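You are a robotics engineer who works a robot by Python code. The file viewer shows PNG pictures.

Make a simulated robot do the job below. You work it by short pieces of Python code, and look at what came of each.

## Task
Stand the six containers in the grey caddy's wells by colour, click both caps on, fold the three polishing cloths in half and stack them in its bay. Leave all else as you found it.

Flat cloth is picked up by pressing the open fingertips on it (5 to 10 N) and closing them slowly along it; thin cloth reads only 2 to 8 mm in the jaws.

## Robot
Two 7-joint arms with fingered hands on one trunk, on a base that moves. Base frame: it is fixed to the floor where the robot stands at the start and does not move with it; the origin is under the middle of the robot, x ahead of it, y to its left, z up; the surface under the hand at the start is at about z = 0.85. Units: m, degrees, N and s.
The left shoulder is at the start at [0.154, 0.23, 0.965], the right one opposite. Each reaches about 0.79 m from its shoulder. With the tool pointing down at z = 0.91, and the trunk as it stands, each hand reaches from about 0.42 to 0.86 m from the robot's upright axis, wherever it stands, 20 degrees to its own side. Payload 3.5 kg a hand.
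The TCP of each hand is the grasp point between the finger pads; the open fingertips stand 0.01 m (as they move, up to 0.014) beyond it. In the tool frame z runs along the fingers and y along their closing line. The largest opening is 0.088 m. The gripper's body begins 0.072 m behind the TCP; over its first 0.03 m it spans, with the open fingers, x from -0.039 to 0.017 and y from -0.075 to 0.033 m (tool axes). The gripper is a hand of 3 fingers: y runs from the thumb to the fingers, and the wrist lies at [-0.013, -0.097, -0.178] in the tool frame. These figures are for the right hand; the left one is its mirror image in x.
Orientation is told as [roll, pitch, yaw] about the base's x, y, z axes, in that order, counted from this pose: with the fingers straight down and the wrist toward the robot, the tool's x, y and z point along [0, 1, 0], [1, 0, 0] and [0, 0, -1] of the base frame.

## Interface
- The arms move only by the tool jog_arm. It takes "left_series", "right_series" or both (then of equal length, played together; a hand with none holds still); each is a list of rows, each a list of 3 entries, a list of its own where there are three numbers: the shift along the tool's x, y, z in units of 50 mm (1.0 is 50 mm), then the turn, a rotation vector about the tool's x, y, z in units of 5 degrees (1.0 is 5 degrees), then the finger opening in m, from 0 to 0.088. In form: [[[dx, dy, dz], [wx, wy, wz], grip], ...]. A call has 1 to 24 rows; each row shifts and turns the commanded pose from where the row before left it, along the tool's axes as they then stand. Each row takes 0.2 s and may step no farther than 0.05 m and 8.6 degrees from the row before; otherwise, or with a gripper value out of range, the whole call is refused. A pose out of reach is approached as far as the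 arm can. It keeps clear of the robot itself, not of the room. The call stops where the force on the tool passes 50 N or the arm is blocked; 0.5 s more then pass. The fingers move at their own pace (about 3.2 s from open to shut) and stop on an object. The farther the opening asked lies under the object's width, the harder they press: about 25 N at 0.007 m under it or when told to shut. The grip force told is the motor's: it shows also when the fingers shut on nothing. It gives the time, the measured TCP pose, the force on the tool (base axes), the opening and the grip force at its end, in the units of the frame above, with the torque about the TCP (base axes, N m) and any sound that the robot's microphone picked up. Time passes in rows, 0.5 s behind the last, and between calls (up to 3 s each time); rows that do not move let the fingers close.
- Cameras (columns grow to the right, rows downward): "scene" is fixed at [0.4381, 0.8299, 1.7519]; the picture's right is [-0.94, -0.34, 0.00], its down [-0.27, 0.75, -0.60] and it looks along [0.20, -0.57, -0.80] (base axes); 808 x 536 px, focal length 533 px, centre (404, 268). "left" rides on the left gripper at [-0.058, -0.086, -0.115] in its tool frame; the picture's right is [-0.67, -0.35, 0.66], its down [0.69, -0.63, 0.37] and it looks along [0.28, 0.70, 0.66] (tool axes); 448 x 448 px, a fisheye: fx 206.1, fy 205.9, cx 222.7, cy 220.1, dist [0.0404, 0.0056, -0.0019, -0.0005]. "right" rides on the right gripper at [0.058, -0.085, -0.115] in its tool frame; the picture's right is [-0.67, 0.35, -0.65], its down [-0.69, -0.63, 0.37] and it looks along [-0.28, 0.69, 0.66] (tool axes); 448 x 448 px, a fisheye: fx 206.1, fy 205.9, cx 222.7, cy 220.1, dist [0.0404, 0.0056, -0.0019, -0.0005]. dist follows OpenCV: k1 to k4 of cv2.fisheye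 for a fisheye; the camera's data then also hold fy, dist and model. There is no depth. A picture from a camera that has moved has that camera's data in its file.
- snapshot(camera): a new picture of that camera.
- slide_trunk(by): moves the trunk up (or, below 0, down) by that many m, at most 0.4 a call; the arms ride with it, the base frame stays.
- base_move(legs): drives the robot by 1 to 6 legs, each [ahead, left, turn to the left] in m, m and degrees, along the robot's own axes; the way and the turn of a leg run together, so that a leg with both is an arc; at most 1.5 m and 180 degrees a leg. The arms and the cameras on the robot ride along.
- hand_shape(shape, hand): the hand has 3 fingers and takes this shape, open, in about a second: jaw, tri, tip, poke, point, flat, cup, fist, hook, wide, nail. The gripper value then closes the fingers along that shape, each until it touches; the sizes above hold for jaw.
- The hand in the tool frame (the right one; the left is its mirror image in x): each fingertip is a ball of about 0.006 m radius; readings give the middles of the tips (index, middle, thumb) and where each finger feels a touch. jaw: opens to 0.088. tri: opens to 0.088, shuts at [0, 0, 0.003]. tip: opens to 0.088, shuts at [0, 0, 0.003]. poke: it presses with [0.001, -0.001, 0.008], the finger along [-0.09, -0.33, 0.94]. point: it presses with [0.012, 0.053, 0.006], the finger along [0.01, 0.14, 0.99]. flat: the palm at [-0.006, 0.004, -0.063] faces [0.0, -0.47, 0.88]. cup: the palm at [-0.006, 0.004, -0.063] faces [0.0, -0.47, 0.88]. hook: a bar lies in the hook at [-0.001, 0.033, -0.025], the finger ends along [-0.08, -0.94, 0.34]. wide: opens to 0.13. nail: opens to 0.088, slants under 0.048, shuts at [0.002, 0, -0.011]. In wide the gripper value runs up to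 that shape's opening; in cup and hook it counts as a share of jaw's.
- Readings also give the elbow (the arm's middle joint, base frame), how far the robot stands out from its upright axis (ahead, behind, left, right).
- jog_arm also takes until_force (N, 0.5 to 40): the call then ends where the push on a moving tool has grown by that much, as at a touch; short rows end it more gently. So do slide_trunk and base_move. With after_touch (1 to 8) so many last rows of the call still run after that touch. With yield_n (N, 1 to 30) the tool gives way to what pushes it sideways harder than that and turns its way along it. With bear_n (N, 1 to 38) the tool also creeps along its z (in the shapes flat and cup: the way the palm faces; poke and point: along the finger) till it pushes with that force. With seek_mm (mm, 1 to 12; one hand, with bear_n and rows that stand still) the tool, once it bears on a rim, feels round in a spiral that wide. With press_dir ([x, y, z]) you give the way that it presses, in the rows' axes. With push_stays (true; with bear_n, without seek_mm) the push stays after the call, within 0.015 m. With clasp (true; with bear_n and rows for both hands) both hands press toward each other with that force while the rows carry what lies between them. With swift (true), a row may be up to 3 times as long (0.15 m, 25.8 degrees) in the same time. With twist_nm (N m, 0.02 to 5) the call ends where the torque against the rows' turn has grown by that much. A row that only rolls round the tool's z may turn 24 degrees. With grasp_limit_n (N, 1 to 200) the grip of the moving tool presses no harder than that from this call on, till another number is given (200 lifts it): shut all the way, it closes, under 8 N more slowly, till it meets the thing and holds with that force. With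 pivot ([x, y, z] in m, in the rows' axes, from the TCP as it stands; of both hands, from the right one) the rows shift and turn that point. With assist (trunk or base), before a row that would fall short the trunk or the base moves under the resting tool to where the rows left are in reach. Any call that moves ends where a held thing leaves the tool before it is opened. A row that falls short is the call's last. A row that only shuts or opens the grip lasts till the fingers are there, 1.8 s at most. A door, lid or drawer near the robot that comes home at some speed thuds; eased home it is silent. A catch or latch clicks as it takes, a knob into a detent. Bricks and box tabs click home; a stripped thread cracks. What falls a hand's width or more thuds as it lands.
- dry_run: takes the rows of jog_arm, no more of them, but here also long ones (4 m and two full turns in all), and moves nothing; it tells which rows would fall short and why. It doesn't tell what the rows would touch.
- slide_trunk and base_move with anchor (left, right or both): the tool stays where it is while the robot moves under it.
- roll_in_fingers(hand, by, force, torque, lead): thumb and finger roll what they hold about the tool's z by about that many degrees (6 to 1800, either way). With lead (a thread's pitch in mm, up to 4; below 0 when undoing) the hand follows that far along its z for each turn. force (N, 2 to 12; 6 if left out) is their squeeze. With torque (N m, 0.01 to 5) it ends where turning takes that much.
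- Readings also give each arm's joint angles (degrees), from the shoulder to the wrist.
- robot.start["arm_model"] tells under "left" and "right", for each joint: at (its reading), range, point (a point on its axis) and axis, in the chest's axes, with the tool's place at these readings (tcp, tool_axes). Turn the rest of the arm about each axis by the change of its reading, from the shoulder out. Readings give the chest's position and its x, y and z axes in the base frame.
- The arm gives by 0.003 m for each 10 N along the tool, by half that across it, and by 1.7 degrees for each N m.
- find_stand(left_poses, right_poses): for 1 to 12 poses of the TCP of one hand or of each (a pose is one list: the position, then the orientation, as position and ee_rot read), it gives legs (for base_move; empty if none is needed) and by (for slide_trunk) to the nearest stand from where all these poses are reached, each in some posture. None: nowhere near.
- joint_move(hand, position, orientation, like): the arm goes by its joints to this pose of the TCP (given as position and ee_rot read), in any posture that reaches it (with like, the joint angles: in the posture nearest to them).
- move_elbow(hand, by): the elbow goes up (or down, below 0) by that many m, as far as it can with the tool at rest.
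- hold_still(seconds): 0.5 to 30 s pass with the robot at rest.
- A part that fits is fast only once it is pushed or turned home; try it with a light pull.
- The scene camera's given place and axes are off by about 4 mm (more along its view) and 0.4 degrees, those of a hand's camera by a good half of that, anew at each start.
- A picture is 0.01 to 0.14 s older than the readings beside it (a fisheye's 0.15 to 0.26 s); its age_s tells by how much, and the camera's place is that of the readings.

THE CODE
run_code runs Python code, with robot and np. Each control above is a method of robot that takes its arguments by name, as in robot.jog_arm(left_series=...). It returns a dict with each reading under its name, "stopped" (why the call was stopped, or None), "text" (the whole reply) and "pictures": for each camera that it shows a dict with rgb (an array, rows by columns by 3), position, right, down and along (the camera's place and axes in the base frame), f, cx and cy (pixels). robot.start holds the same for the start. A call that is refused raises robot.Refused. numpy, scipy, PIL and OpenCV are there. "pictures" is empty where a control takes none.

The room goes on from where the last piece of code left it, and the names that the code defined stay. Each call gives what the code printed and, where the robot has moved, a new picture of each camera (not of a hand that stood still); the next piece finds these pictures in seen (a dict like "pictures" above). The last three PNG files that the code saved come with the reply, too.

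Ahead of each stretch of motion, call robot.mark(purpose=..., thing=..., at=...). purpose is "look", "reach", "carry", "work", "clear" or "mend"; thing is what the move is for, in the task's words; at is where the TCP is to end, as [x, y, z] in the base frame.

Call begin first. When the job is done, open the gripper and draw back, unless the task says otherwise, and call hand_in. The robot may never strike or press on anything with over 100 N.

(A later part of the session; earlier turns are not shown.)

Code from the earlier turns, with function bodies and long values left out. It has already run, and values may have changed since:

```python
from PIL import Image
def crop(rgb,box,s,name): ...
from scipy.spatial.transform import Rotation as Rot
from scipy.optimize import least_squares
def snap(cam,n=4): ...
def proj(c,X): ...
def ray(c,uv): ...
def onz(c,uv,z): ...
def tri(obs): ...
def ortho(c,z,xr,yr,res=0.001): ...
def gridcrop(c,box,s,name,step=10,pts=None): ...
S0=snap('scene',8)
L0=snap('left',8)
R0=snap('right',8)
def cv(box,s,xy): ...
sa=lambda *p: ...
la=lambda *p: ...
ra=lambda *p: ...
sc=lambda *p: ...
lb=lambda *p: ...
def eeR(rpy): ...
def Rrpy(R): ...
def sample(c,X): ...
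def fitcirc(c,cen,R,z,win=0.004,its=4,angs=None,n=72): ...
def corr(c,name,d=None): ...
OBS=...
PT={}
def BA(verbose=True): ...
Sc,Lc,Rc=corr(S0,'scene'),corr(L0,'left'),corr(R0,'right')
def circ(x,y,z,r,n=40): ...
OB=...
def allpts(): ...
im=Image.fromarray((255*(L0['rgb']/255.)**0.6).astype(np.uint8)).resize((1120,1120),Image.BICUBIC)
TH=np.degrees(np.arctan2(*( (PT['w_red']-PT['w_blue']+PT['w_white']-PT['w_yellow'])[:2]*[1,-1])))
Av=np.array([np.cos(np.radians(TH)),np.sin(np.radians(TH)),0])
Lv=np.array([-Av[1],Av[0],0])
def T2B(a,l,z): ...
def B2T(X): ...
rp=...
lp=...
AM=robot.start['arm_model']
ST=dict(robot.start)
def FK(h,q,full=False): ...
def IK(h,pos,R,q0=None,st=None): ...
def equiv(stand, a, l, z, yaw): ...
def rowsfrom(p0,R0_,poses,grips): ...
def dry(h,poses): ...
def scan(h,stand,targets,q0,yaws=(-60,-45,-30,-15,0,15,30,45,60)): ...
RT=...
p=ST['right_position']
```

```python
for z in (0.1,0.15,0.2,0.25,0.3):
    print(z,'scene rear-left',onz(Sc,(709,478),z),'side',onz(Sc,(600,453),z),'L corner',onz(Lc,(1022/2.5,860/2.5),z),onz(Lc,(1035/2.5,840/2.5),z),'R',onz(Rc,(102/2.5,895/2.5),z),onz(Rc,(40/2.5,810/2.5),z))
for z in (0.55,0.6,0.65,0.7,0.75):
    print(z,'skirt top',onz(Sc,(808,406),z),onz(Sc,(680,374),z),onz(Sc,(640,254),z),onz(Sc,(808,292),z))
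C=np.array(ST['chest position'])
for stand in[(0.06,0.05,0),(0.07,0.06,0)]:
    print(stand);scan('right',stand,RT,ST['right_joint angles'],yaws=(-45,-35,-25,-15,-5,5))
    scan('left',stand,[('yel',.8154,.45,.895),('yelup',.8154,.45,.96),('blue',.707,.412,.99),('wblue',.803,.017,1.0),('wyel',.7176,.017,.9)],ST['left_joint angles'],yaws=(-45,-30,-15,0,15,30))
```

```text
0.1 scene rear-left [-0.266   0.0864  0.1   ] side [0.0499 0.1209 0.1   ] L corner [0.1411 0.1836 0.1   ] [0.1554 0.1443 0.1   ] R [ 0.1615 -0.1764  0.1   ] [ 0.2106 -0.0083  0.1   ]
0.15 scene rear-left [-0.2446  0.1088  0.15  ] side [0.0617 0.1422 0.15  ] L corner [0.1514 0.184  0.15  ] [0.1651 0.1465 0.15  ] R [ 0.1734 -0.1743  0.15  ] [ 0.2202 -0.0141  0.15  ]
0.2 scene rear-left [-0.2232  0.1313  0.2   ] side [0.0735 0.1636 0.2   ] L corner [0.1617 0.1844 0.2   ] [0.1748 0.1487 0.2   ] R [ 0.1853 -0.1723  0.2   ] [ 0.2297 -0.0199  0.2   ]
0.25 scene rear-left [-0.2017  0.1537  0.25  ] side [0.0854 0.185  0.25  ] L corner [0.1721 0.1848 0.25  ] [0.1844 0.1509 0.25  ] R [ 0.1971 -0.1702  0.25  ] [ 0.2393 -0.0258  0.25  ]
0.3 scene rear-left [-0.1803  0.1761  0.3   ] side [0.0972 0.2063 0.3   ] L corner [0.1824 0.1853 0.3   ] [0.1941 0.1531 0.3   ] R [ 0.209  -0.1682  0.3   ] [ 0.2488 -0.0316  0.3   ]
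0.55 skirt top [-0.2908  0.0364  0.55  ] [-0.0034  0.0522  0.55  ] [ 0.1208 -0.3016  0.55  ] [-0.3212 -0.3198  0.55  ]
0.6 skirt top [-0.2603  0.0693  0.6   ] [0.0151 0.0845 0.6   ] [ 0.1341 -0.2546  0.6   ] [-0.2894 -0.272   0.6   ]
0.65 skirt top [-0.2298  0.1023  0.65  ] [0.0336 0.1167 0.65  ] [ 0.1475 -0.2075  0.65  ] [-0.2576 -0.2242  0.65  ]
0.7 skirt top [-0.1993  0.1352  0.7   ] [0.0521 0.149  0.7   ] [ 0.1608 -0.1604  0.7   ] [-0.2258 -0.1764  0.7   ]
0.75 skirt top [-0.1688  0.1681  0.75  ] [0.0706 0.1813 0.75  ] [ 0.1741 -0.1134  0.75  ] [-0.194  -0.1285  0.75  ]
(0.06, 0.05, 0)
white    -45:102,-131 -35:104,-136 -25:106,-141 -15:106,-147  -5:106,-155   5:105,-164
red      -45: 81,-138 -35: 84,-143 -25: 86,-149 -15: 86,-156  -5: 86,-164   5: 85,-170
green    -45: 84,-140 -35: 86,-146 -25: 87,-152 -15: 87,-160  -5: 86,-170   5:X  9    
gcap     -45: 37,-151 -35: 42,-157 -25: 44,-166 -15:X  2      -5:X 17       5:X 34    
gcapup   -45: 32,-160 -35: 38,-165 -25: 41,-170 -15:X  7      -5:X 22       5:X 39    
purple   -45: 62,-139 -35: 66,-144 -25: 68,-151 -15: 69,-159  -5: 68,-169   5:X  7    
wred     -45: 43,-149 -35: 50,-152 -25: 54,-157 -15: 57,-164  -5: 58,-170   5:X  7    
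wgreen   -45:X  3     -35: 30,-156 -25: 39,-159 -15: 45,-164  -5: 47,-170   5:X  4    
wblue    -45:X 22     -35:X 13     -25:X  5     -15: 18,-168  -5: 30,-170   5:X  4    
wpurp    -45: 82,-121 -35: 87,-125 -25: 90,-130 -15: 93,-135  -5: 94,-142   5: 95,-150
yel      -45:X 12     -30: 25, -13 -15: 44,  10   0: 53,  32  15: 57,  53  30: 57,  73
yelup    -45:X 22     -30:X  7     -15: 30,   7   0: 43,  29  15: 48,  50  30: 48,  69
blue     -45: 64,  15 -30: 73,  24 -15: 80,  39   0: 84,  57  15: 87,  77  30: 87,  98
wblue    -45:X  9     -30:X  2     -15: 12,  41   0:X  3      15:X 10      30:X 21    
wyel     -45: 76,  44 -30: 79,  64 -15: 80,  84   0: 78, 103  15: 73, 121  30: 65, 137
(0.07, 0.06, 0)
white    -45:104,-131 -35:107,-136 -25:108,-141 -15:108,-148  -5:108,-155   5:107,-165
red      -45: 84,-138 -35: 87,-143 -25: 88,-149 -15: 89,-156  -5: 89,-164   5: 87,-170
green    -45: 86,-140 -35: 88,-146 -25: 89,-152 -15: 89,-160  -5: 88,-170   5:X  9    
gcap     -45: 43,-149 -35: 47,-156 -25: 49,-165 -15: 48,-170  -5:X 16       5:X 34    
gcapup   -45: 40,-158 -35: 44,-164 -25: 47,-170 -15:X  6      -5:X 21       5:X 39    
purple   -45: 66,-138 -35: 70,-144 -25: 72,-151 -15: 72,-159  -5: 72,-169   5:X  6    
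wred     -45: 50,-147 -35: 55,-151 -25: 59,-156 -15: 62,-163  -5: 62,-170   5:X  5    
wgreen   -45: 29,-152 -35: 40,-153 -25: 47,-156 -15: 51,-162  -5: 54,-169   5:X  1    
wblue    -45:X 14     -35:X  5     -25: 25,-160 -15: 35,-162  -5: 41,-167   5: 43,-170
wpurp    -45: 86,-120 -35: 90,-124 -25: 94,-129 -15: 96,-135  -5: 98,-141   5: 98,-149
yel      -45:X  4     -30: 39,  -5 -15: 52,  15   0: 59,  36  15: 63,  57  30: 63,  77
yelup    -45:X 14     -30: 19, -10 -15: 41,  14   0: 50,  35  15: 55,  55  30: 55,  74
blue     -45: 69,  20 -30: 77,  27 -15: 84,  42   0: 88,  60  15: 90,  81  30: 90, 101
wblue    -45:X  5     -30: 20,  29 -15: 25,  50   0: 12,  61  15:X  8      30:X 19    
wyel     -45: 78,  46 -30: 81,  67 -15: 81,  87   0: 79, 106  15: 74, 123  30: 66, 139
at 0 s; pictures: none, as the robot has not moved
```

```python
def upd(r,show=True):
    global ST
    ST={**ST,**{k:v for k,v in r.items() if k not in('pictures',)}}
    if show: print(r['text'])
    return r
def brief(r,h):
    print('t',r.get('time'),'stop',r['stopped'],h,'T',B2T(r[h+'_position']),'rot',np.round(np.array(r[h+'_ee_rot'])-[0,0,TH],1),'F',r[h+'_force'],'open',r[h+'_opening'],'gf',r[h+'_grasp_force'],'q',r[h+'_joint angles'])
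    known=('time','left_','right_','trunk','robot x','stands','chest')
    for ln in r['text'].split('\n'):
        if not ln.startswith(known) or 'touch' in ln: print('   >',ln)
def pose(h): return np.array(ST[h+'_position'],float),eeR(ST[h+'_ee_rot'])
def TR(yaw,pitch=0,roll=0): return eeR([roll,pitch,yaw+TH])
def dense(p0,R0_,g0,wps,blend):
    P=[np.array(p0)]+[np.array(w[0],float) for w in wps];Rs=[R0_]+[w[1] for w in wps];G=[g0]+[w[2] for w in wps]
    n=len(P);L=[max(np.linalg.norm(P[i+1]-P[i]),1e-6) for i in range(n-1)]
    def lin(u):
        i=min(int(u),n-2);return P[i]+(P[i+1]-P[i])*(u-i)
    U=np.linspace(0,n-1,200*(n-1)+1);X=np.array([lin(u) for u in U])
    for i in range(1,n-1):
        b=blend[i-1] if hasattr(blend,'__len__') else blend
        f0=min(b/L[i-1],.5);f1=min(b/L[i],.5)
        m=(U>i-f0)&(U<i+f1);t=np.where(U[m]<i,.5*(U[m]-i+f0)/max(f0,1e-9),.5+.5*(U[m]-i)/max(f1,1e-9))[:,None]
        X[m]=(1-t)**2*lin(i-f0)+2*t*(1-t)*P[i]+t**2*lin(i+f1)
    from scipy.spatial.transform import Slerp
    RR=Slerp(np.arange(n),Rot.from_matrix(Rs))(U)
    return U,X,RR,G
def plan(h,wps,blend=0.04,v=0.04,n=None,start=None,acc=0.012,vend=0.0):
    p0,R0_=start or pose(h)
    U,X,RR,G=dense(p0,R0_,0,wps,blend)
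    ds=np.maximum(np.linalg.norm(np.diff(X,axis=0),axis=1),np.degrees((RR[:-1].inv()*RR[1:]).magnitude())*v/7.0)+1e-9
    s=np.r_[0,np.cumsum(ds)];sm=(s[1:]+s[:-1])/2
    vel=np.minimum(v,np.minimum(np.sqrt(2*acc*sm),np.sqrt(vend**2+2*acc*(s[-1]-sm))))
    t=np.r_[0,np.cumsum(ds/vel)]
    n=n or max(1,int(np.ceil(t[-1])))
    idx=np.interp(np.linspace(0,t[-1],n+1)[1:],t,np.arange(len(U)))
    poses=[];grips=[]
    for k in idx:
        i=min(int(k),len(U)-2);f=k-i
        poses.append((X[i]*(1-f)+X[i+1]*f,RR[int(round(k))].as_matrix()));grips.append(G[min(len(G)-1,max(1,int(np.ceil(U[int(round(k))]-1e-9))))])
    return rowsfrom(p0,R0_,poses,grips),poses
def go(h,wps,blend=0.04,v=0.04,extra=None,check=True,acc=0.012,**kw):
    rows,poses=plan(h,wps,blend,v,acc=acc)
    if len(rows)+(len(extra) if extra else 0)>24: rows,poses=plan(h,wps,blend,v,n=24-(len(extra) if extra else 0),acc=acc)
    if extra: rows=rows+extra
    if check:
        t=robot.dry_run(**{h+'_series':rows})['text']
        if 'every row is in reach' not in t: raise RuntimeError(t)
    r=upd(robot.jog_arm(**{h+'_series':rows},**kw),False);brief(r,h);print('   rows',len(rows),'err',np.array(r[h+'_position'])-poses[-1][0]);return r
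def still(g,n=1): return [[[0,0,0],[0,0,0],g] for _ in range(n)]
def mark(p,thing,at): robot.mark(purpose=p,thing=thing,at=[round(float(x),4) for x in at])
mark('reach','white container',T2B(.564,-.145,1.048))
r=upd(robot.base_move(legs=[[0.058,0.053,TH-0.2]]))
print(B2T([*ST['robot x, y, heading'][:2],0]))
```

```text
time: 1.8
left_position: [0.4347, 0.4105, 1.1002]
left_ee_rot: [0.0, 0.1, 13.7]
left_force: [-0.4, -1.7, 1.8]
left_moment: [0.44, 0.06, -0.12]
left_opening: 0.0878
left_grasp_force: 0.1
left_shape: jaw
left_fingertips: [[-0.0053, 0.0497, 0.0023], [0.0088, 0.05, 0.0031], [-0.0005, -0.0495, 0.0011]]
left_joint angles: [138.8, 90.7, -52.8, 112.5, 156.5, -139.6, 110.3]
left_elbow: [0.208, 0.583, 1.099]
right_position: [0.5797, -0.0078, 1.0482]
right_ee_rot: [-0.1, 0.2, 13.6]
right_force: [1.7, -0.6, -1.4]
right_moment: [0.16, 0.1, 0.02]
right_opening: 0.0878
right_grasp_force: 0.0
right_shape: jaw
right_fingertips: [[0.0048, 0.049, 0.0016], [-0.0087, 0.0505, 0.0023], [-0.0007, -0.0496, 0.0007]]
right_joint angles: [139.3, 83.1, -64.5, 116.2, -125.1, 122.0, -156.5]
right_elbow: [0.457, -0.303, 1.107]
trunk travel left (down, up): [-0.056, 0.398]
robot x, y, heading: [0.0491, 0.0606, 13.7]
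stands out: [0.56, 0.25, 0.54, 0.51]
chest position: [0.1442, 0.0819, 0.955]
chest axes: [[0.8878, 0.2149, -0.407], [-0.2352, 0.9719, 0.0], [0.3956, 0.0957, 0.9134]]
[0.0622 0.0471 0.    ]
at 2 s; pictures: scene, right, left
```

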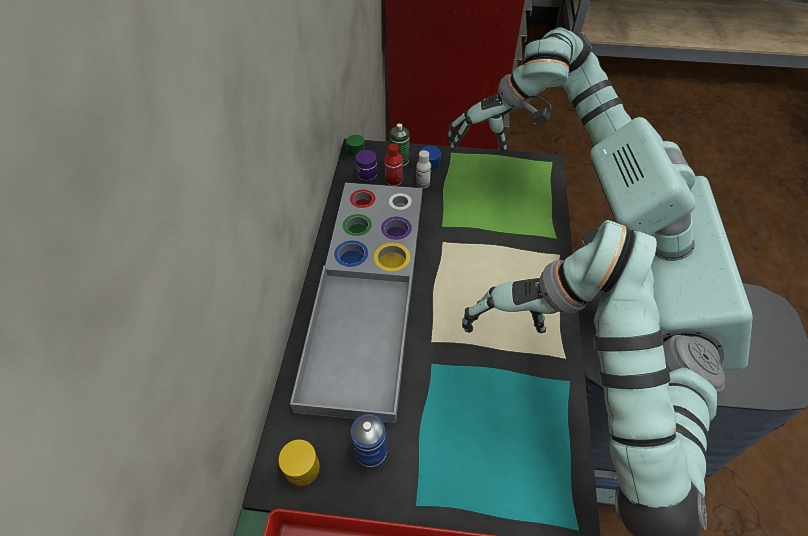

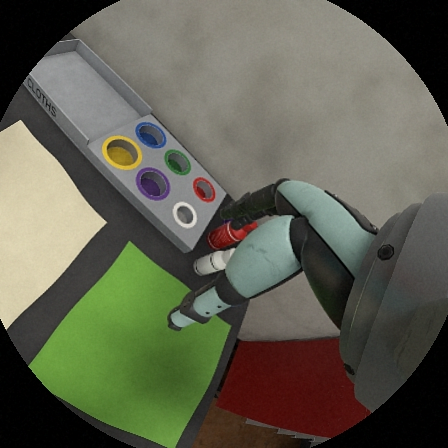

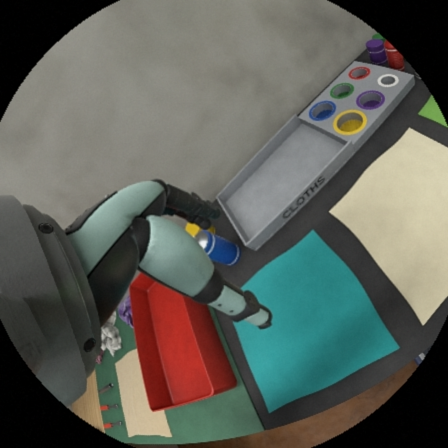

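```python
RR_={'w_red':.0290,'w_white':.0259,'w_green':.0318,'w_purple':.0333,'w_blue':.0353,'w_yellow':.0379}
def addrings(name,raw,keys=None,add=True):
    c=corr(raw,name)
    for k in keys or RR_:
        cen,R,e=fitcirc(c,PT[k],RR_[k],PT[k][2],win=0.0035)
        uv=proj(c,[*cen,PT[k][2]])[0]
        ok=e<0.0007 and abs(R-RR_[k])<0.001
        print(name,k,(cen-PT[k][:2])*1000,round(R,4),round(e,5),ok)
        if ok and add: OBS.append((name,raw,k,uv,0.25))
L1=snap('left',6);R1=snap('right',6);S1=snap('scene',8)
addrings('left',L1);addrings('right',R1)
def showpts(c,names,name,s=12,w=14):
    tiles=[]
    for k in names:
        X=PT[k] if isinstance(k,str) else k
        u,v=proj(c,X)[0];box=(int(u)-w,int(v)-w,int(u)+w,int(v)+w);gridcrop(c,box,s,'tmp.png',step=5,pts=[(u,v)]);tiles.append(np.array(Image.open('tmp.png')));print(k,np.round([u,v],1),box[:2])
    while len(tiles)%3: tiles.append(tiles[0]*0)
    Image.fromarray(np.vstack([np.hstack(tiles[i:i+3]) for i in range(0,len(tiles),3)])).save(name)
    import os;os.remove('tmp.png')
showpts(corr(L1,'left'),['tFL','cNLtop','bnoz','bFR','gFL','cNR'],'a.png')
showpts(corr(R1,'right'),['bFR','gFL','cNR'],'b.png')
o=ortho(corr(S1,'scene'),0.854,(0.25,0.95),(-0.4,0.9)); Image.fromarray(o).save('c.png')
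```

```text
left w_red [ 0.4019 -1.6548] 0.0289 0.00035 True
left w_white [-0.5354 -1.3987] 0.0258 0.00037 True
left w_green [ 0.4099 -1.2868] 0.0318 0.00034 True
left w_purple [-0.0797 -1.1425] 0.0332 0.00028 True
left w_blue [ 0.5377 -1.0309] 0.0351 0.00029 True
left w_yellow [-0.0191 -1.1371] 0.0378 0.00026 True
right w_red [ 0.5648 -0.8149] 0.0294 0.0003 True
right w_white [-0.1024 -1.011 ] 0.0257 0.00021 True
right w_green [ 0.6939 -0.3008] 0.032 0.0003 True
right w_purple [-0.2279 -0.3275] 0.0335 0.00017 True
right w_blue [0.3494 0.551 ] 0.0354 0.00034 True
right w_yellow [-0.2074  0.2415] 0.0377 0.00018 True
tFL [222.3 301.7] (208, 287)
cNLtop [245.6 245.2] (231, 231)
bnoz [192.4 238.6] (178, 224)
bFR [408.5 127. ] (394, 113)
gFL [416.7 113.5] (402, 99)
cNR [413.1  74.8] (399, 60)
bFR [107.1 221.7] (93, 207)
gFL [129.1 239.1] (115, 225)
cNR [191.2 248.5] (177, 234)
at 2 s; pictures: a.png, b.png, c.png
```

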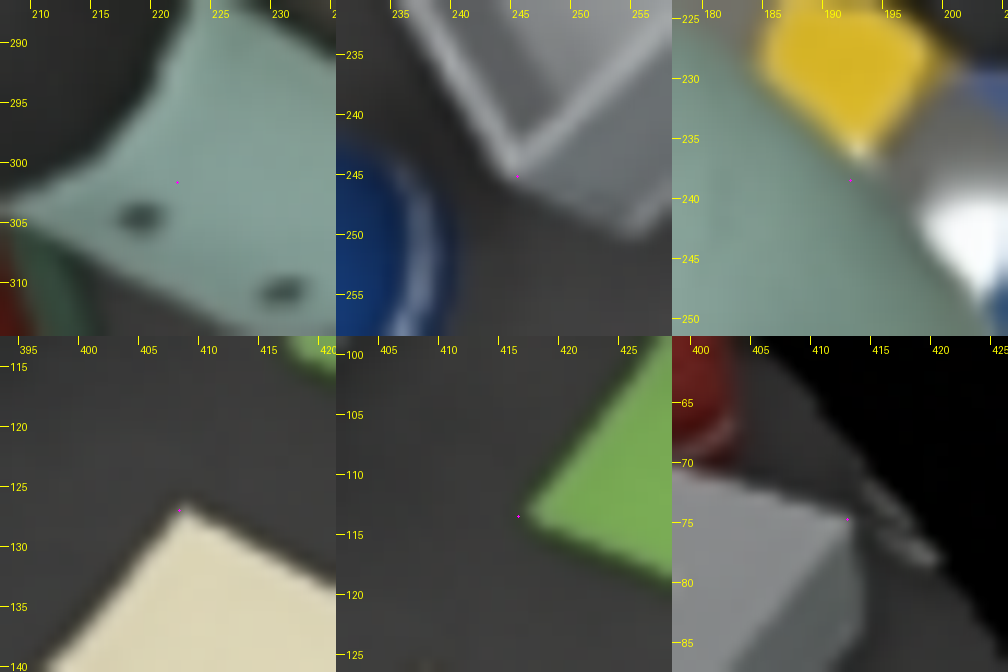

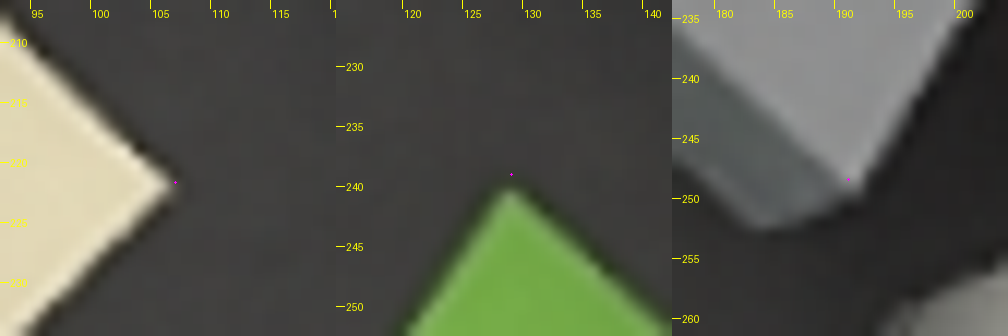

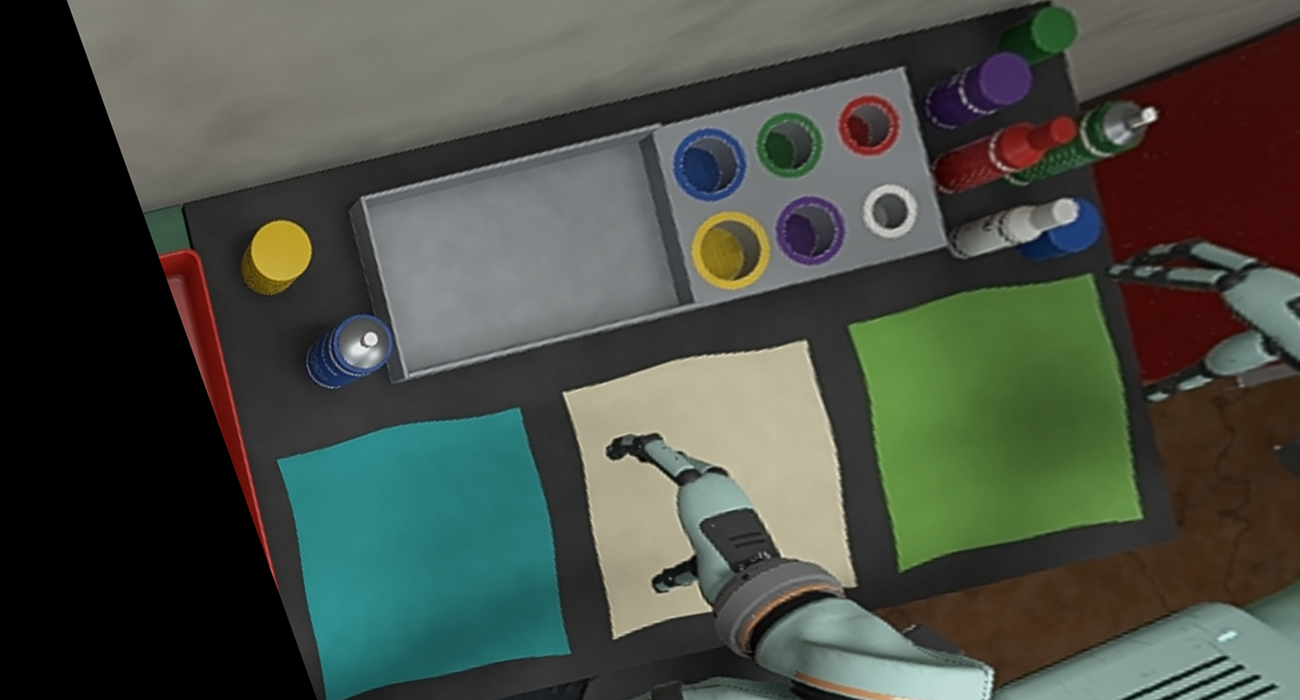

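```python
OBS+=[('left',L1,'bFR',np.array([408.8,126.2]),.5),('left',L1,'gFL',np.array([416.9,113.2]),.5),('left',L1,'cNLtop',np.array([245.3,244.8]),.7),
('right',R1,'bFR',np.array([107.1,221.9]),.5),('right',R1,'gFL',np.array([129.0,239.6]),.5)]
BA()
w=PT['whitetop']
mark('reach','white container',[w[0],w[1],0.933])
r=go('right',[([w[0],w[1],0.985],TR(-20),0.044)])
```

```text
bFR [0.6099 0.0933 0.8551] [0.0013 0.0008 0.0015]
bluecap [ 0.7142 -0.1395  0.8847] [0.0018 0.0012 0.0018]
bnoz [0.5877 0.5689 0.9764] [0.0014 0.0019 0.0017]
cFR [0.8718 0.018  0.8769] [0.0024 0.0014 0.002 ]
cNLtop [0.5661 0.5064 0.8931] [0.0014 0.0016 0.0019]
cNR [ 0.6958 -0.0226  0.8806] [0.0017 0.001  0.0017]
gFL [0.6246 0.0513 0.8548] [0.0013 0.0008 0.0015]
gFR [ 0.6772 -0.1918  0.8551] [0.0017 0.0013 0.0016]
gnoz [ 0.7844 -0.1135  0.9669] [0.002  0.0012 0.0015]
redtop [ 0.7741 -0.0442  0.9606] [0.0019 0.0011 0.0015]
tFL [0.4903 0.6226 0.8552] [0.0014 0.0022 0.0016]
w_blue [0.7751 0.2083 0.8798] [0.0017 0.0008 0.0014]
w_green [0.7943 0.1309 0.8798] [0.0018 0.0008 0.0014]
w_purple [0.711  0.1103 0.8797] [0.0014 0.0007 0.0014]
w_red [0.8131 0.0537 0.8798] [0.0018 0.0009 0.0014]
w_white [0.73   0.0329 0.8798] [0.0015 0.0008 0.0014]
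w_yellow [0.692  0.1877 0.8798] [0.0014 0.0007 0.0014]
whitetop [ 0.7078 -0.0632  0.9458] [0.0016 0.001  0.0014]
ytop [0.6837 0.6307 0.909 ] [0.0019 0.0022 0.0022]
rms 0.39445632363879457 max 1.5829390806686328
scene [ 0.0008 -0.0009  0.0095] [-0.1778  0.1679  0.0552]
left [0.0009 0.0008 0.0011] [-0.0803  0.185   0.0056]
right [0.0031 0.0007 0.0008] [ 0.2229  0.1919 -0.0863]
t 4.2 stop None right T [ 0.6717 -0.2309  0.9866] rot [  0.3   0.  -20.1] F [1.2, 0.7, -1.7] open 0.0429 gf 0.0 q [128.3, 83.4, -72.7, 103.5, -137.0, 113.7, -150.4]
   > right joints allow a turn about the tool's z of: [110.0, -30.0]
   rows 7 err [-0.0004 -0.0003  0.0016]
at 4 s; pictures: scene, right
```

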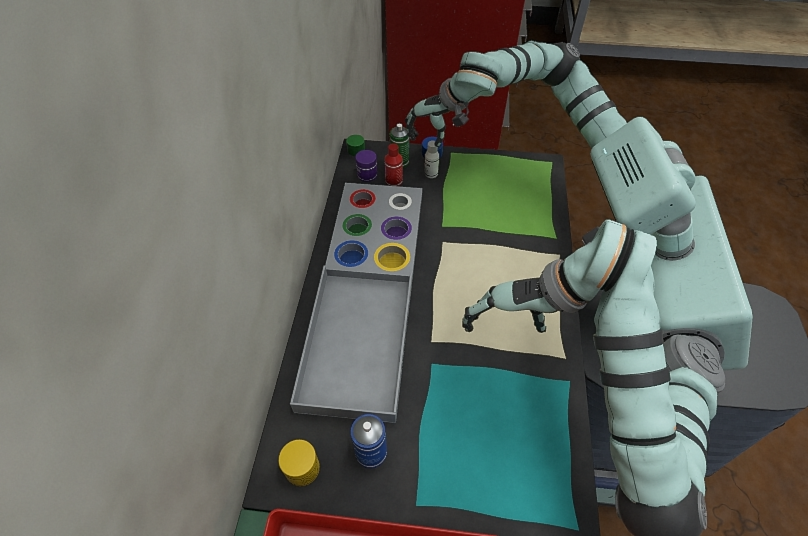

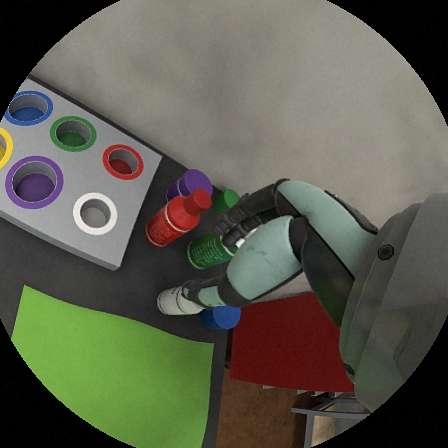

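```python
R2=snap('right',6);S2=snap('scene',8)
addrings('right',R2,['w_red','w_white','w_green','w_purple','w_blue'])
print(ST['text'])
gridcrop(S2,(335,90,480,210),8,'a.png')
gridcrop(R2,(130,150,270,345),6,'b.png')
d=np.abs(S2['rgb'].astype(int)-S1['rgb']).max(2);Image.fromarray(np.clip(d*4,0,255).astype(np.uint8)).save('c.png')
```

```text
right w_red [1.6743 0.7187] 0.0293 0.00013 True
right w_white [1.2566 0.7811] 0.0256 7e-05 True
right w_green [1.4343 1.2302] 0.032 0.00012 True
right w_purple [1.1516 1.1877] 0.0336 0.0001 True
right w_blue [1.4756 1.4514] 0.0354 0.00021 True
time: 4.2
left_position: [0.4351, 0.4106, 1.0999]
left_ee_rot: [0.0, 0.1, 13.7]
left_force: [-0.7, -1.8, 1.9]
left_moment: [0.3, 0.1, -0.07]
left_opening: 0.0878
left_grasp_force: 0.0
left_shape: jaw
left_fingertips: [[-0.0053, 0.0497, 0.0023], [0.0088, 0.05, 0.0031], [-0.0005, -0.0495, 0.0011]]
left_joint angles: [138.8, 90.8, -52.8, 112.5, 156.5, -139.6, 110.3]
left_elbow: [0.208, 0.583, 1.099]
right_position: [0.7074, -0.0635, 0.9866]
right_ee_rot: [0.3, 0.0, -6.3]
right_force: [1.2, 0.7, -1.7]
right_moment: [0.12, 0.08, -0.13]
right_opening: 0.0429
right_grasp_force: 0.0
right_shape: jaw
right_fingertips: [[0.0048, 0.0278, 0.0046], [-0.0094, 0.0285, 0.003], [0.0001, -0.0277, 0.0033]]
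right_joint angles: [128.3, 83.4, -72.7, 103.5, -137.0, 113.7, -150.4]
right_elbow: [0.473, -0.306, 1.075]
right joints allow a turn about the tool's z of: [110.0, -30.0]
trunk travel left (down, up): [-0.056, 0.398]
robot x, y, heading: [0.0491, 0.0606, 13.7]
stands out: [0.66, 0.25, 0.54, 0.52]
chest position: [0.1446, 0.0819, 0.9549]
chest axes: [[0.8876, 0.2147, -0.4074], [-0.2351, 0.972, 0.0], [0.396, 0.0958, 0.9132]]
at 4 s; pictures: a.png, b.png, c.png
```

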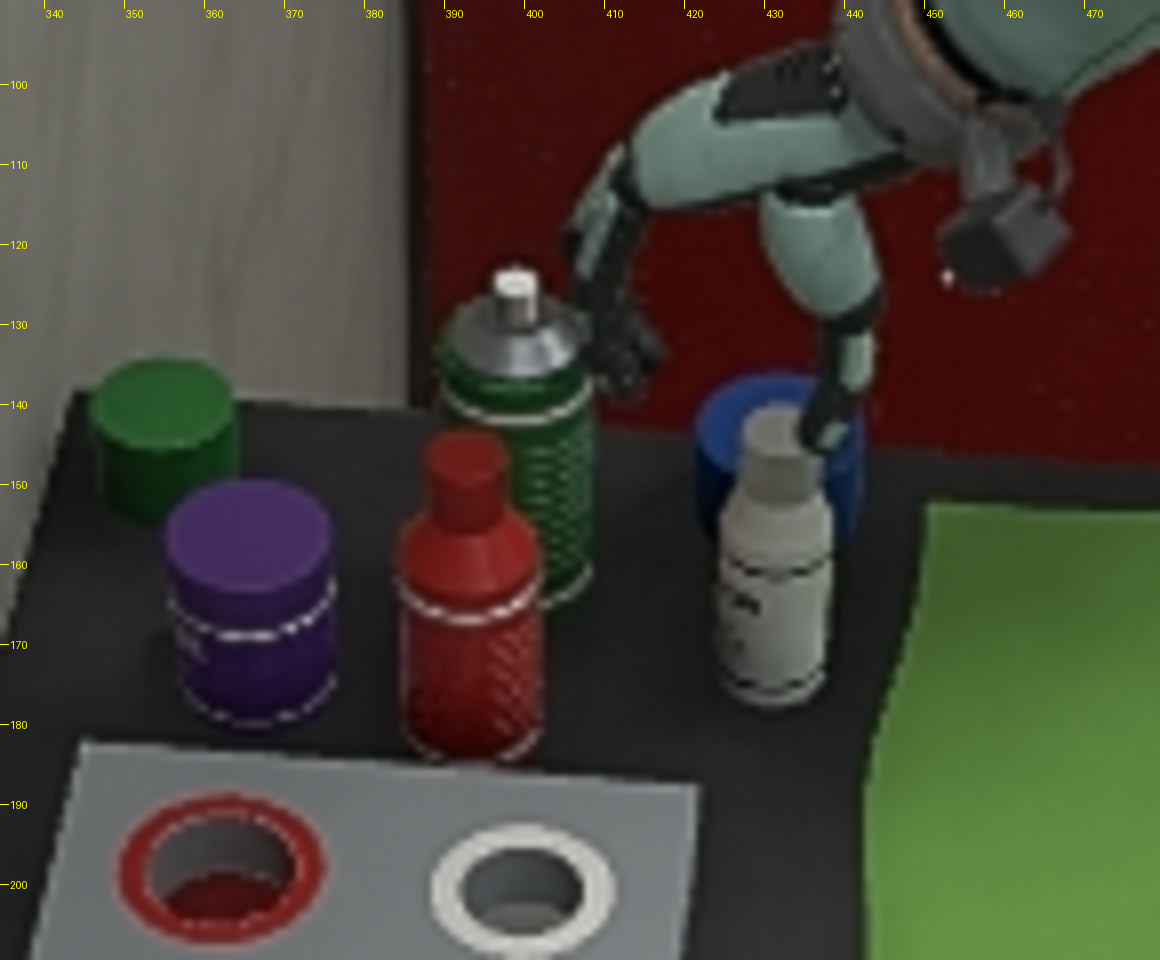

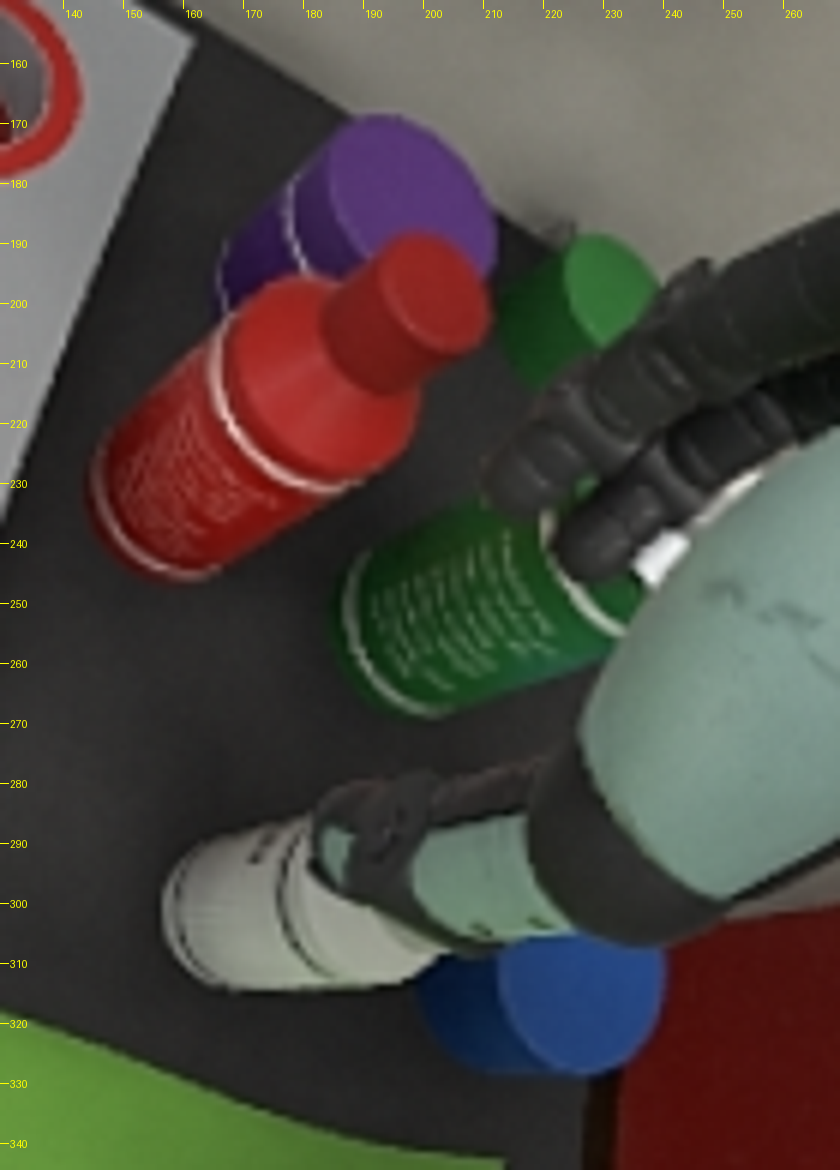

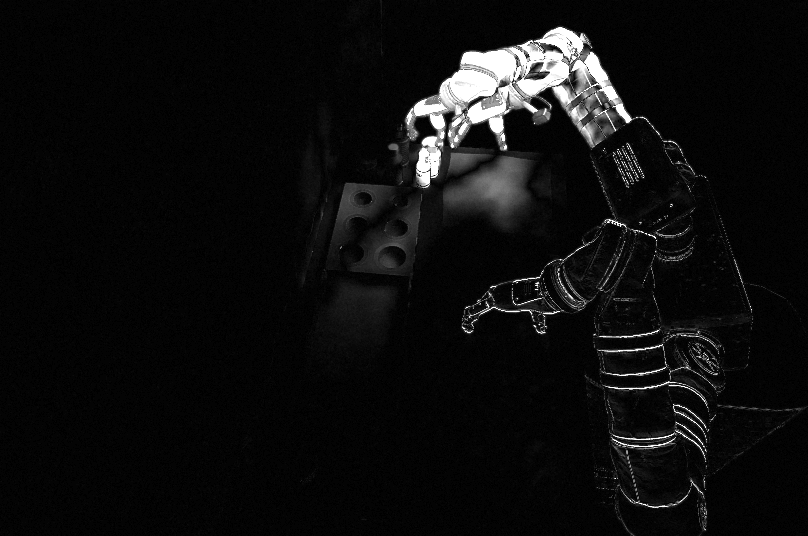

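```python
s2=lambda *p:cv((335,90),8,p); r2=lambda *p:cv((130,150),6,p)
OBS+=[('right',R2,'redtop',r2(433,292),.4)]
OBS+=[('scene',S0,'ptop',sa(322,328),.4),('right',R2,'ptop',r2(413,207),.7),('left',L0,'ptop',la(521,291),1.),('scene',S0,'gcap',sa(248,212),.4),('right',R2,'gcap',r2(614,291),1.)]
BA()
Sc=corr(S2,'scene');Rc=corr(R2,'right')
print('white',onz(Sc,s2(780,428),PT['whitetop'][2]))
print('bcap',tri([(Sc,s2(781,428)),(Rc,r2(581,990))]),fitcirc(Rc,onz(Rc,r2(581,990),PT['bluecap'][2]),.026,PT['bluecap'][2],angs=np.arange(100,300,5)))
print('purple',fitcirc(Rc,PT['ptop'],.0245,PT['ptop'][2]),'red',fitcirc(Rc,PT['redtop'],.011,PT['redtop'][2],win=.002))
w=onz(Sc,s2(780,428),PT['whitetop'][2])
OB['white']=(w[0],w[1],[(.853,.016),(.912,.016),(.926,.0105),(.9458,.0105)])
OB['red']=(*PT['redtop'][:2],[(.853,.019),(.926,.019),(.941,.011),(PT['redtop'][2],.011)])
OB['green']=(*PT['gnoz'][:2],[(.853,.0222),(.944,.0222),(PT['gnoz'][2],.006)])
OB['purple']=(*PT['ptop'][:2],[(.853,.0238),(PT['ptop'][2],.0245)])
OB['gcap']=(*PT['gcap'][:2],[(.853,.0225),(PT['gcap'][2],.0225)])
b=onz(Rc,r2(581,990),PT['bluecap'][2]);OB['bcap']=(b[0],b[1],[(.853,.026),(b[2],.026)])
gridcrop(Sc,(335,115,450,200),9,'a.png',pts=proj(Sc,allpts()))
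gridcrop(Rc,(130,155,260,340),6.5,'b.png',pts=proj(Rc,allpts()))
```

```text
bFR [0.6107 0.0933 0.8548] [0.0011 0.0007 0.0014]
bluecap [ 0.7151 -0.1396  0.8845] [0.0017 0.0012 0.0017]
bnoz [0.588  0.5695 0.9763] [0.0014 0.0017 0.0017]
cFR [0.8729 0.0182 0.8769] [0.0021 0.0013 0.0019]
cNLtop [0.5664 0.5069 0.8927] [0.0013 0.0015 0.0018]
cNR [ 0.6967 -0.0226  0.8804] [0.0015 0.001  0.0016]
gFL [0.6254 0.0513 0.8544] [0.0012 0.0008 0.0014]
gFR [ 0.6782 -0.192   0.8548] [0.0015 0.0012 0.0014]
gcap [ 0.9032 -0.1175  0.8878] [0.0027 0.0028 0.003 ]
gnoz [ 0.7854 -0.1136  0.9669] [0.0018 0.0011 0.0014]
ptop [ 0.8448 -0.0466  0.9102] [0.0021 0.0015 0.002 ]
redtop [ 0.7754 -0.0445  0.9608] [0.0016 0.0009 0.0014]
tFL [0.4905 0.6234 0.8548] [0.0014 0.002  0.0014]
w_blue [0.776  0.2086 0.8797] [0.0014 0.0008 0.0013]
w_green [0.7952 0.1312 0.8797] [0.0015 0.0007 0.0013]
w_purple [0.7118 0.1105 0.8796] [0.0012 0.0006 0.0013]
w_red [0.8143 0.0538 0.8797] [0.0015 0.0007 0.0013]
w_white [0.7309 0.033  0.8796] [0.0012 0.0007 0.0013]
w_yellow [0.6928 0.1879 0.8797] [0.0012 0.0007 0.0013]
whitetop [ 0.7086 -0.0632  0.9457] [0.0015 0.001  0.0014]
ytop [0.6841 0.6316 0.9089] [0.0018 0.002  0.0022]
rms 0.40134541733982293 max 1.4235493242652524
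scene [ 0.0012 -0.0011  0.0079] [-0.1955  0.1092  0.0518]
left [0.0011 0.0008 0.0011] [-0.0697  0.116  -0.0412]
right [0.0027 0.0013 0.0012] [ 0.326   0.2846 -0.0723]
white [ 0.7019 -0.1035  0.9457]
bcap (array([ 0.7232, -0.187 ,  0.8721]), [array([0.8, 0.7]), array([ 1.2, -1.3])]) (array([ 0.7221, -0.1747]), np.float64(0.02608685766990388), np.float64(0.0001679271702167539))
purple (array([ 0.847 , -0.0461]), np.float64(0.024926498243232512), np.float64(0.00033260874218172566)) red (array([ 0.7768, -0.045 ]), np.float64(0.011413849651603334), np.float64(0.00018184418228213428))
at 4 s; pictures: a.png, b.png
```

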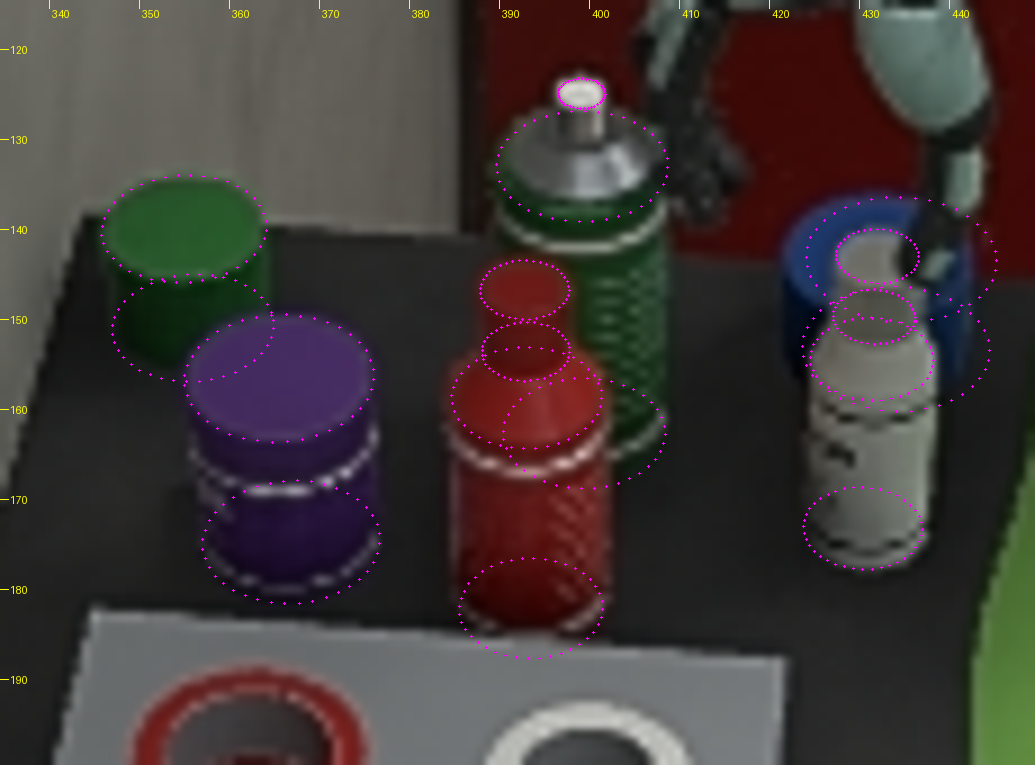

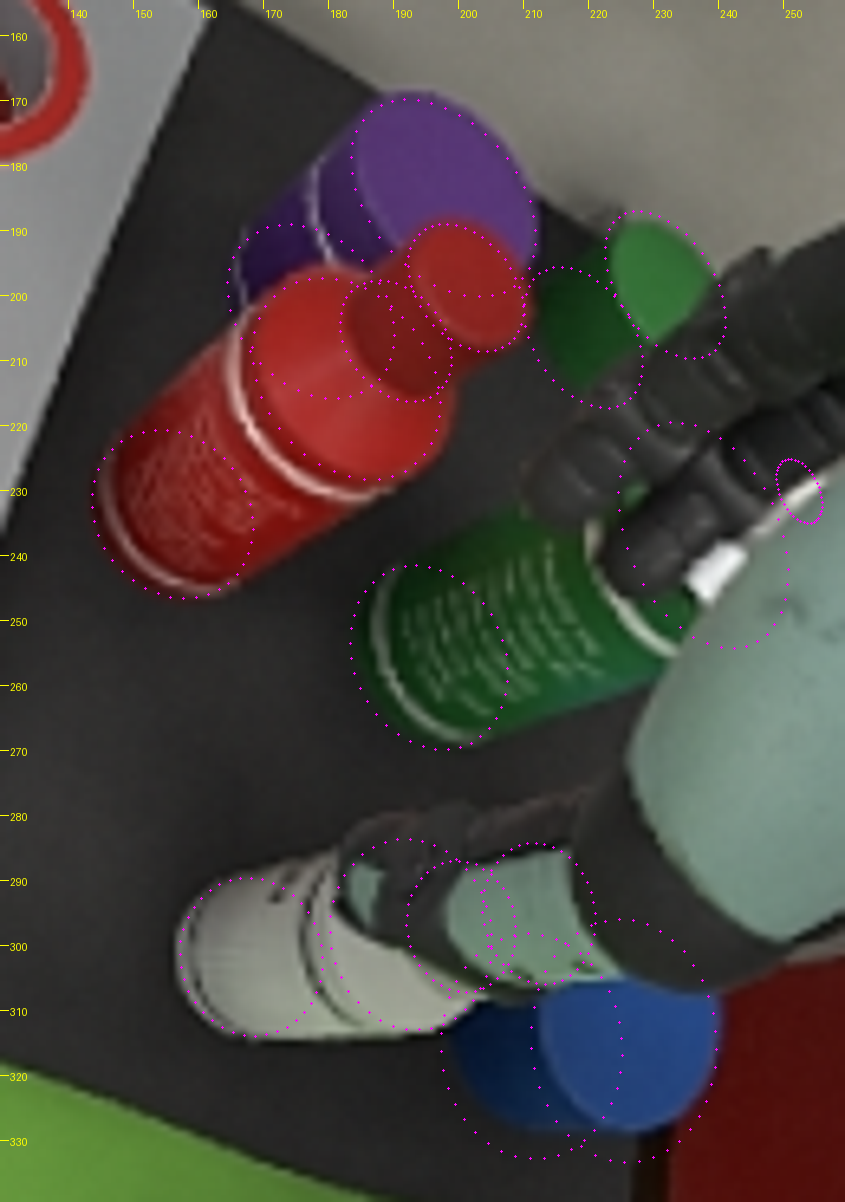

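```python
def gp(h,xy,z,yaw,off=0.002):
    R=TR(yaw);return np.array([xy[0],xy[1],z])+R[:,0]*(off if h=='right' else -off)
W=np.array([0.7015,-0.1035]);g=gp('right',W,0.903,-15)
mark('reach','white container',g)
r=go('right',[(g+[0,0,0.065],TR(-15),0.048),(g,TR(-15),0.048)],blend=0.025,v=0.03)
R3=snap('right',4);S3=snap('scene',4)
OB['white']=(*W,[(.853,.0165),(.912,.0165),(.926,.0105),(.9458,.0105)])
def opts(k): x,y,l=OB[k];return np.concatenate([circ(x,y,z,r) for z,r in l])
gridcrop(corr(R3,'right'),(130,180,290,340),6,'a.png',pts=proj(corr(R3,'right'),opts('white')))
gridcrop(corr(S3,'scene'),(380,110,480,200),9,'b.png',pts=proj(corr(S3,'scene'),opts('white')))
```

```text
t 5.8 stop None right T [ 0.6559 -0.2666  0.9034] rot [ -0.2  -0.2 -15. ] F [1.5, 0.1, 0.2] open 0.0469 gf 0.0 q [113.8, 93.8, -70.7, 115.0, -132.7, 95.7, -143.9]
   > right joints allow a turn about the tool's z of: [320.0, -20.0]
   rows 6 err [-0.0009 -0.0005  0.0004]
at 6 s; pictures: scene, right, a.png, b.png
```

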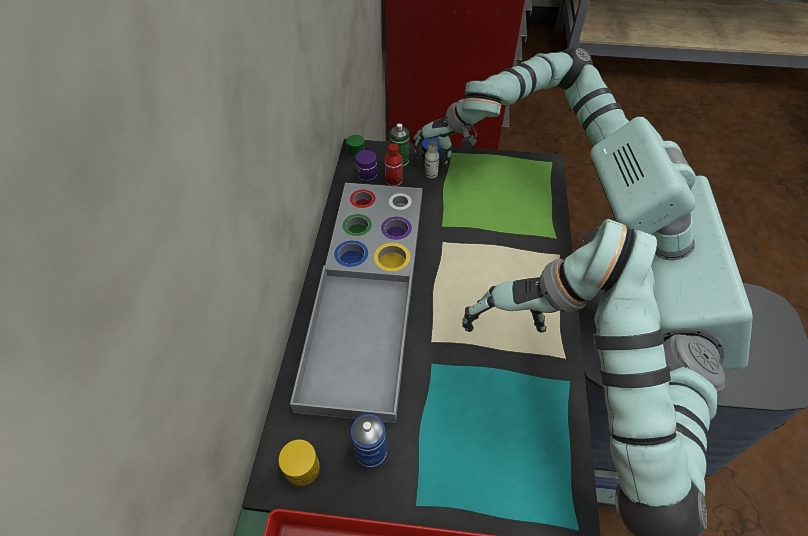

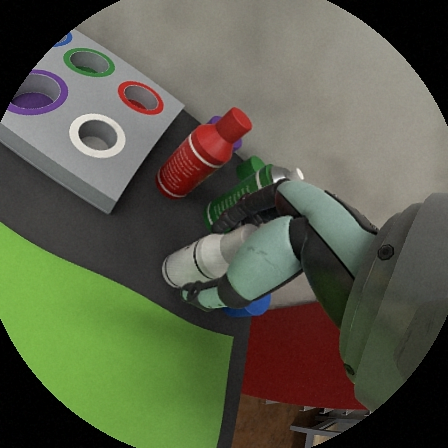

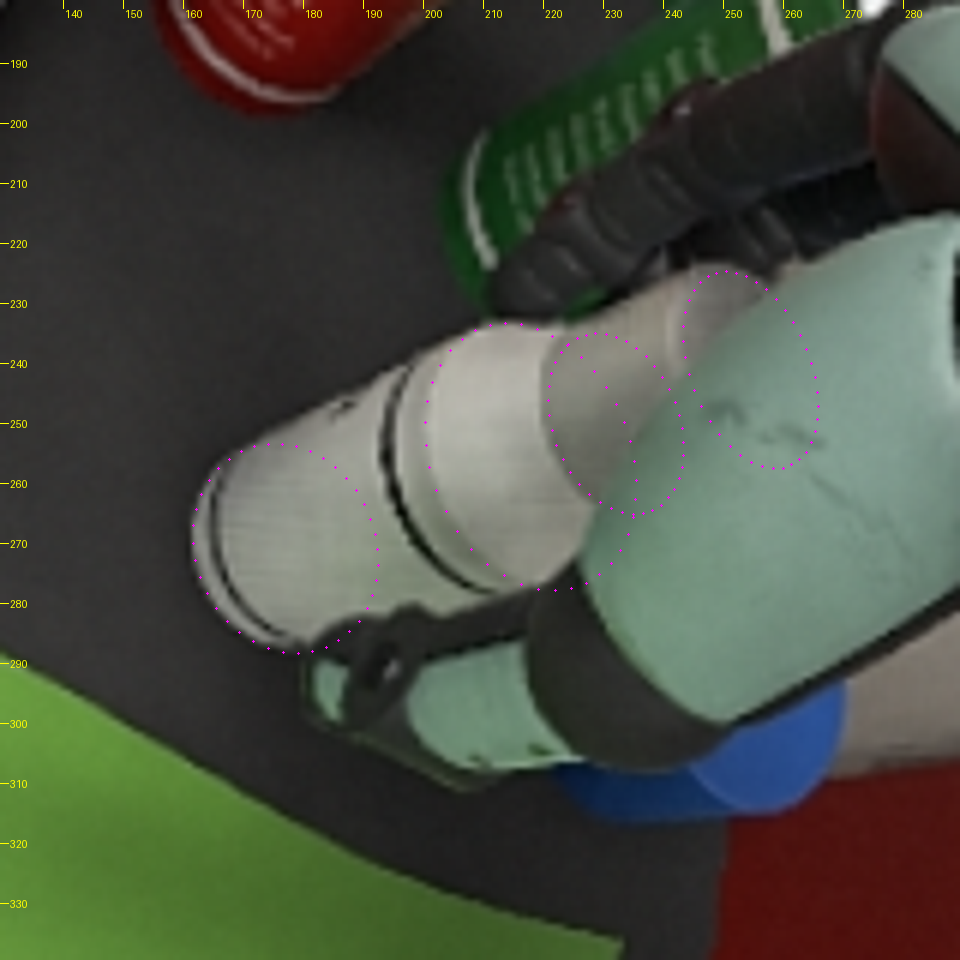

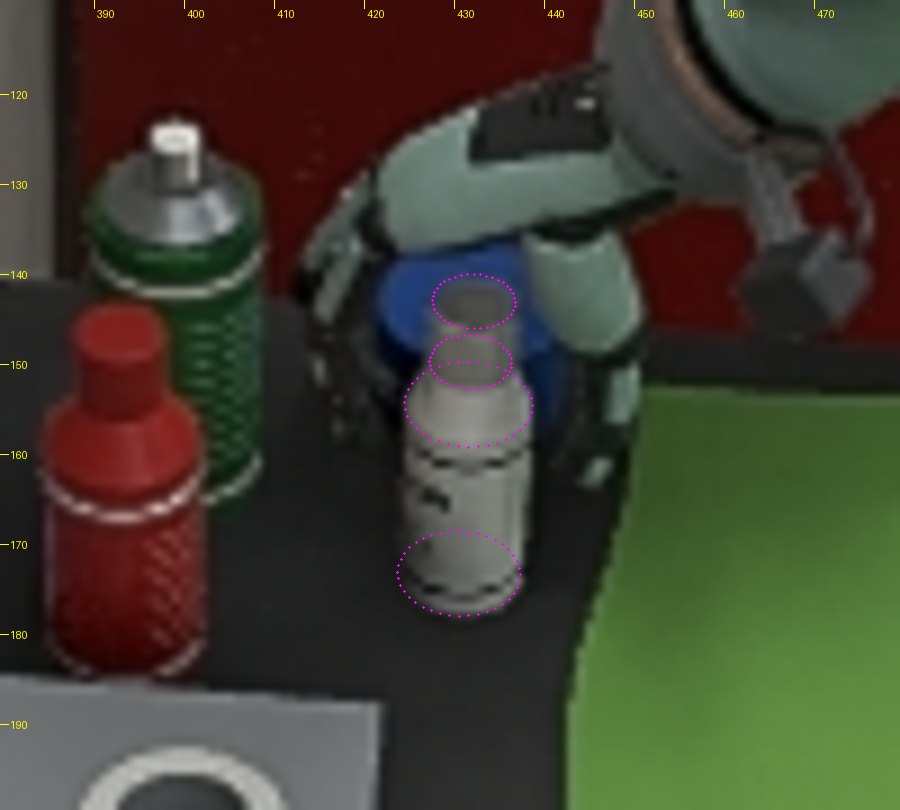

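```python
addrings('right',R3,['w_red','w_white','w_green'])
r=upd(robot.jog_arm(right_series=still(0.02),grasp_limit_n=14));
R4=snap('right',4)
gridcrop(corr(R4,'right'),(130,180,290,340),6,'a.png',pts=proj(corr(R4,'right'),opts('white')))
```

```text
right w_red [-0.873  -0.8817] 0.029 0.00017 True
right w_white [-0.2112 -0.6645] 0.0254 7e-05 True
right w_green [-0.8052 -1.3525] 0.0317 0.00011 True
time: 6.9
left_position: [0.4353, 0.4104, 1.0999]
left_ee_rot: [0.0, 0.1, 13.7]
left_force: [0.0, -1.9, 2.0]
left_mean force: [-0.03, -1.89, 1.97]
left_moment: [0.32, 0.09, -0.04]
left_opening: 0.0878
left_grasp_force: 0.0
left_shape: jaw
left_fingertips: [[-0.0053, 0.0497, 0.0023], [0.0088, 0.05, 0.0031], [-0.0005, -0.0495, 0.0011]]
left_joint angles: [138.8, 90.7, -52.8, 112.5, 156.5, -139.6, 110.3]
left_elbow: [0.208, 0.583, 1.099]
right_position: [0.7008, -0.1019, 0.9031]
right_ee_rot: [-0.2, -0.1, -1.2]
right_force: [1.4, 0.1, 0.2]
right_mean force: [1.43, 0.09, 0.26]
right_moment: [0.04, 0.14, -0.13]
right_opening: 0.0284
right_grasp_force: 10.3
right_shape: jaw
right_fingertips: [[0.0048, 0.0192, 0.003], [-0.0095, 0.0196, 0.0026], [0.0002, -0.0194, 0.0023]]
right_touch: [[0.0045, 0.0158, 0.0032], [-0.0079, 0.016, 0.0014], [0.0, -0.015, 0.0024]]
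right_joint angles: [113.8, 93.8, -70.7, 115.0, -132.7, 95.7, -144.0]
right_elbow: [0.444, -0.352, 1.043]
right joints allow a turn about the tool's z of: [320.0, -20.0]
trunk travel left (down, up): [-0.056, 0.398]
robot x, y, heading: [0.0491, 0.0605, 13.7]
stands out: [0.64, 0.25, 0.54, 0.56]
chest position: [0.1447, 0.0817, 0.9549]
chest axes: [[0.8876, 0.2148, -0.4075], [-0.2351, 0.972, 0.0002], [0.3961, 0.0957, 0.9132]]
at 7 s; pictures: scene, right, a.png
```

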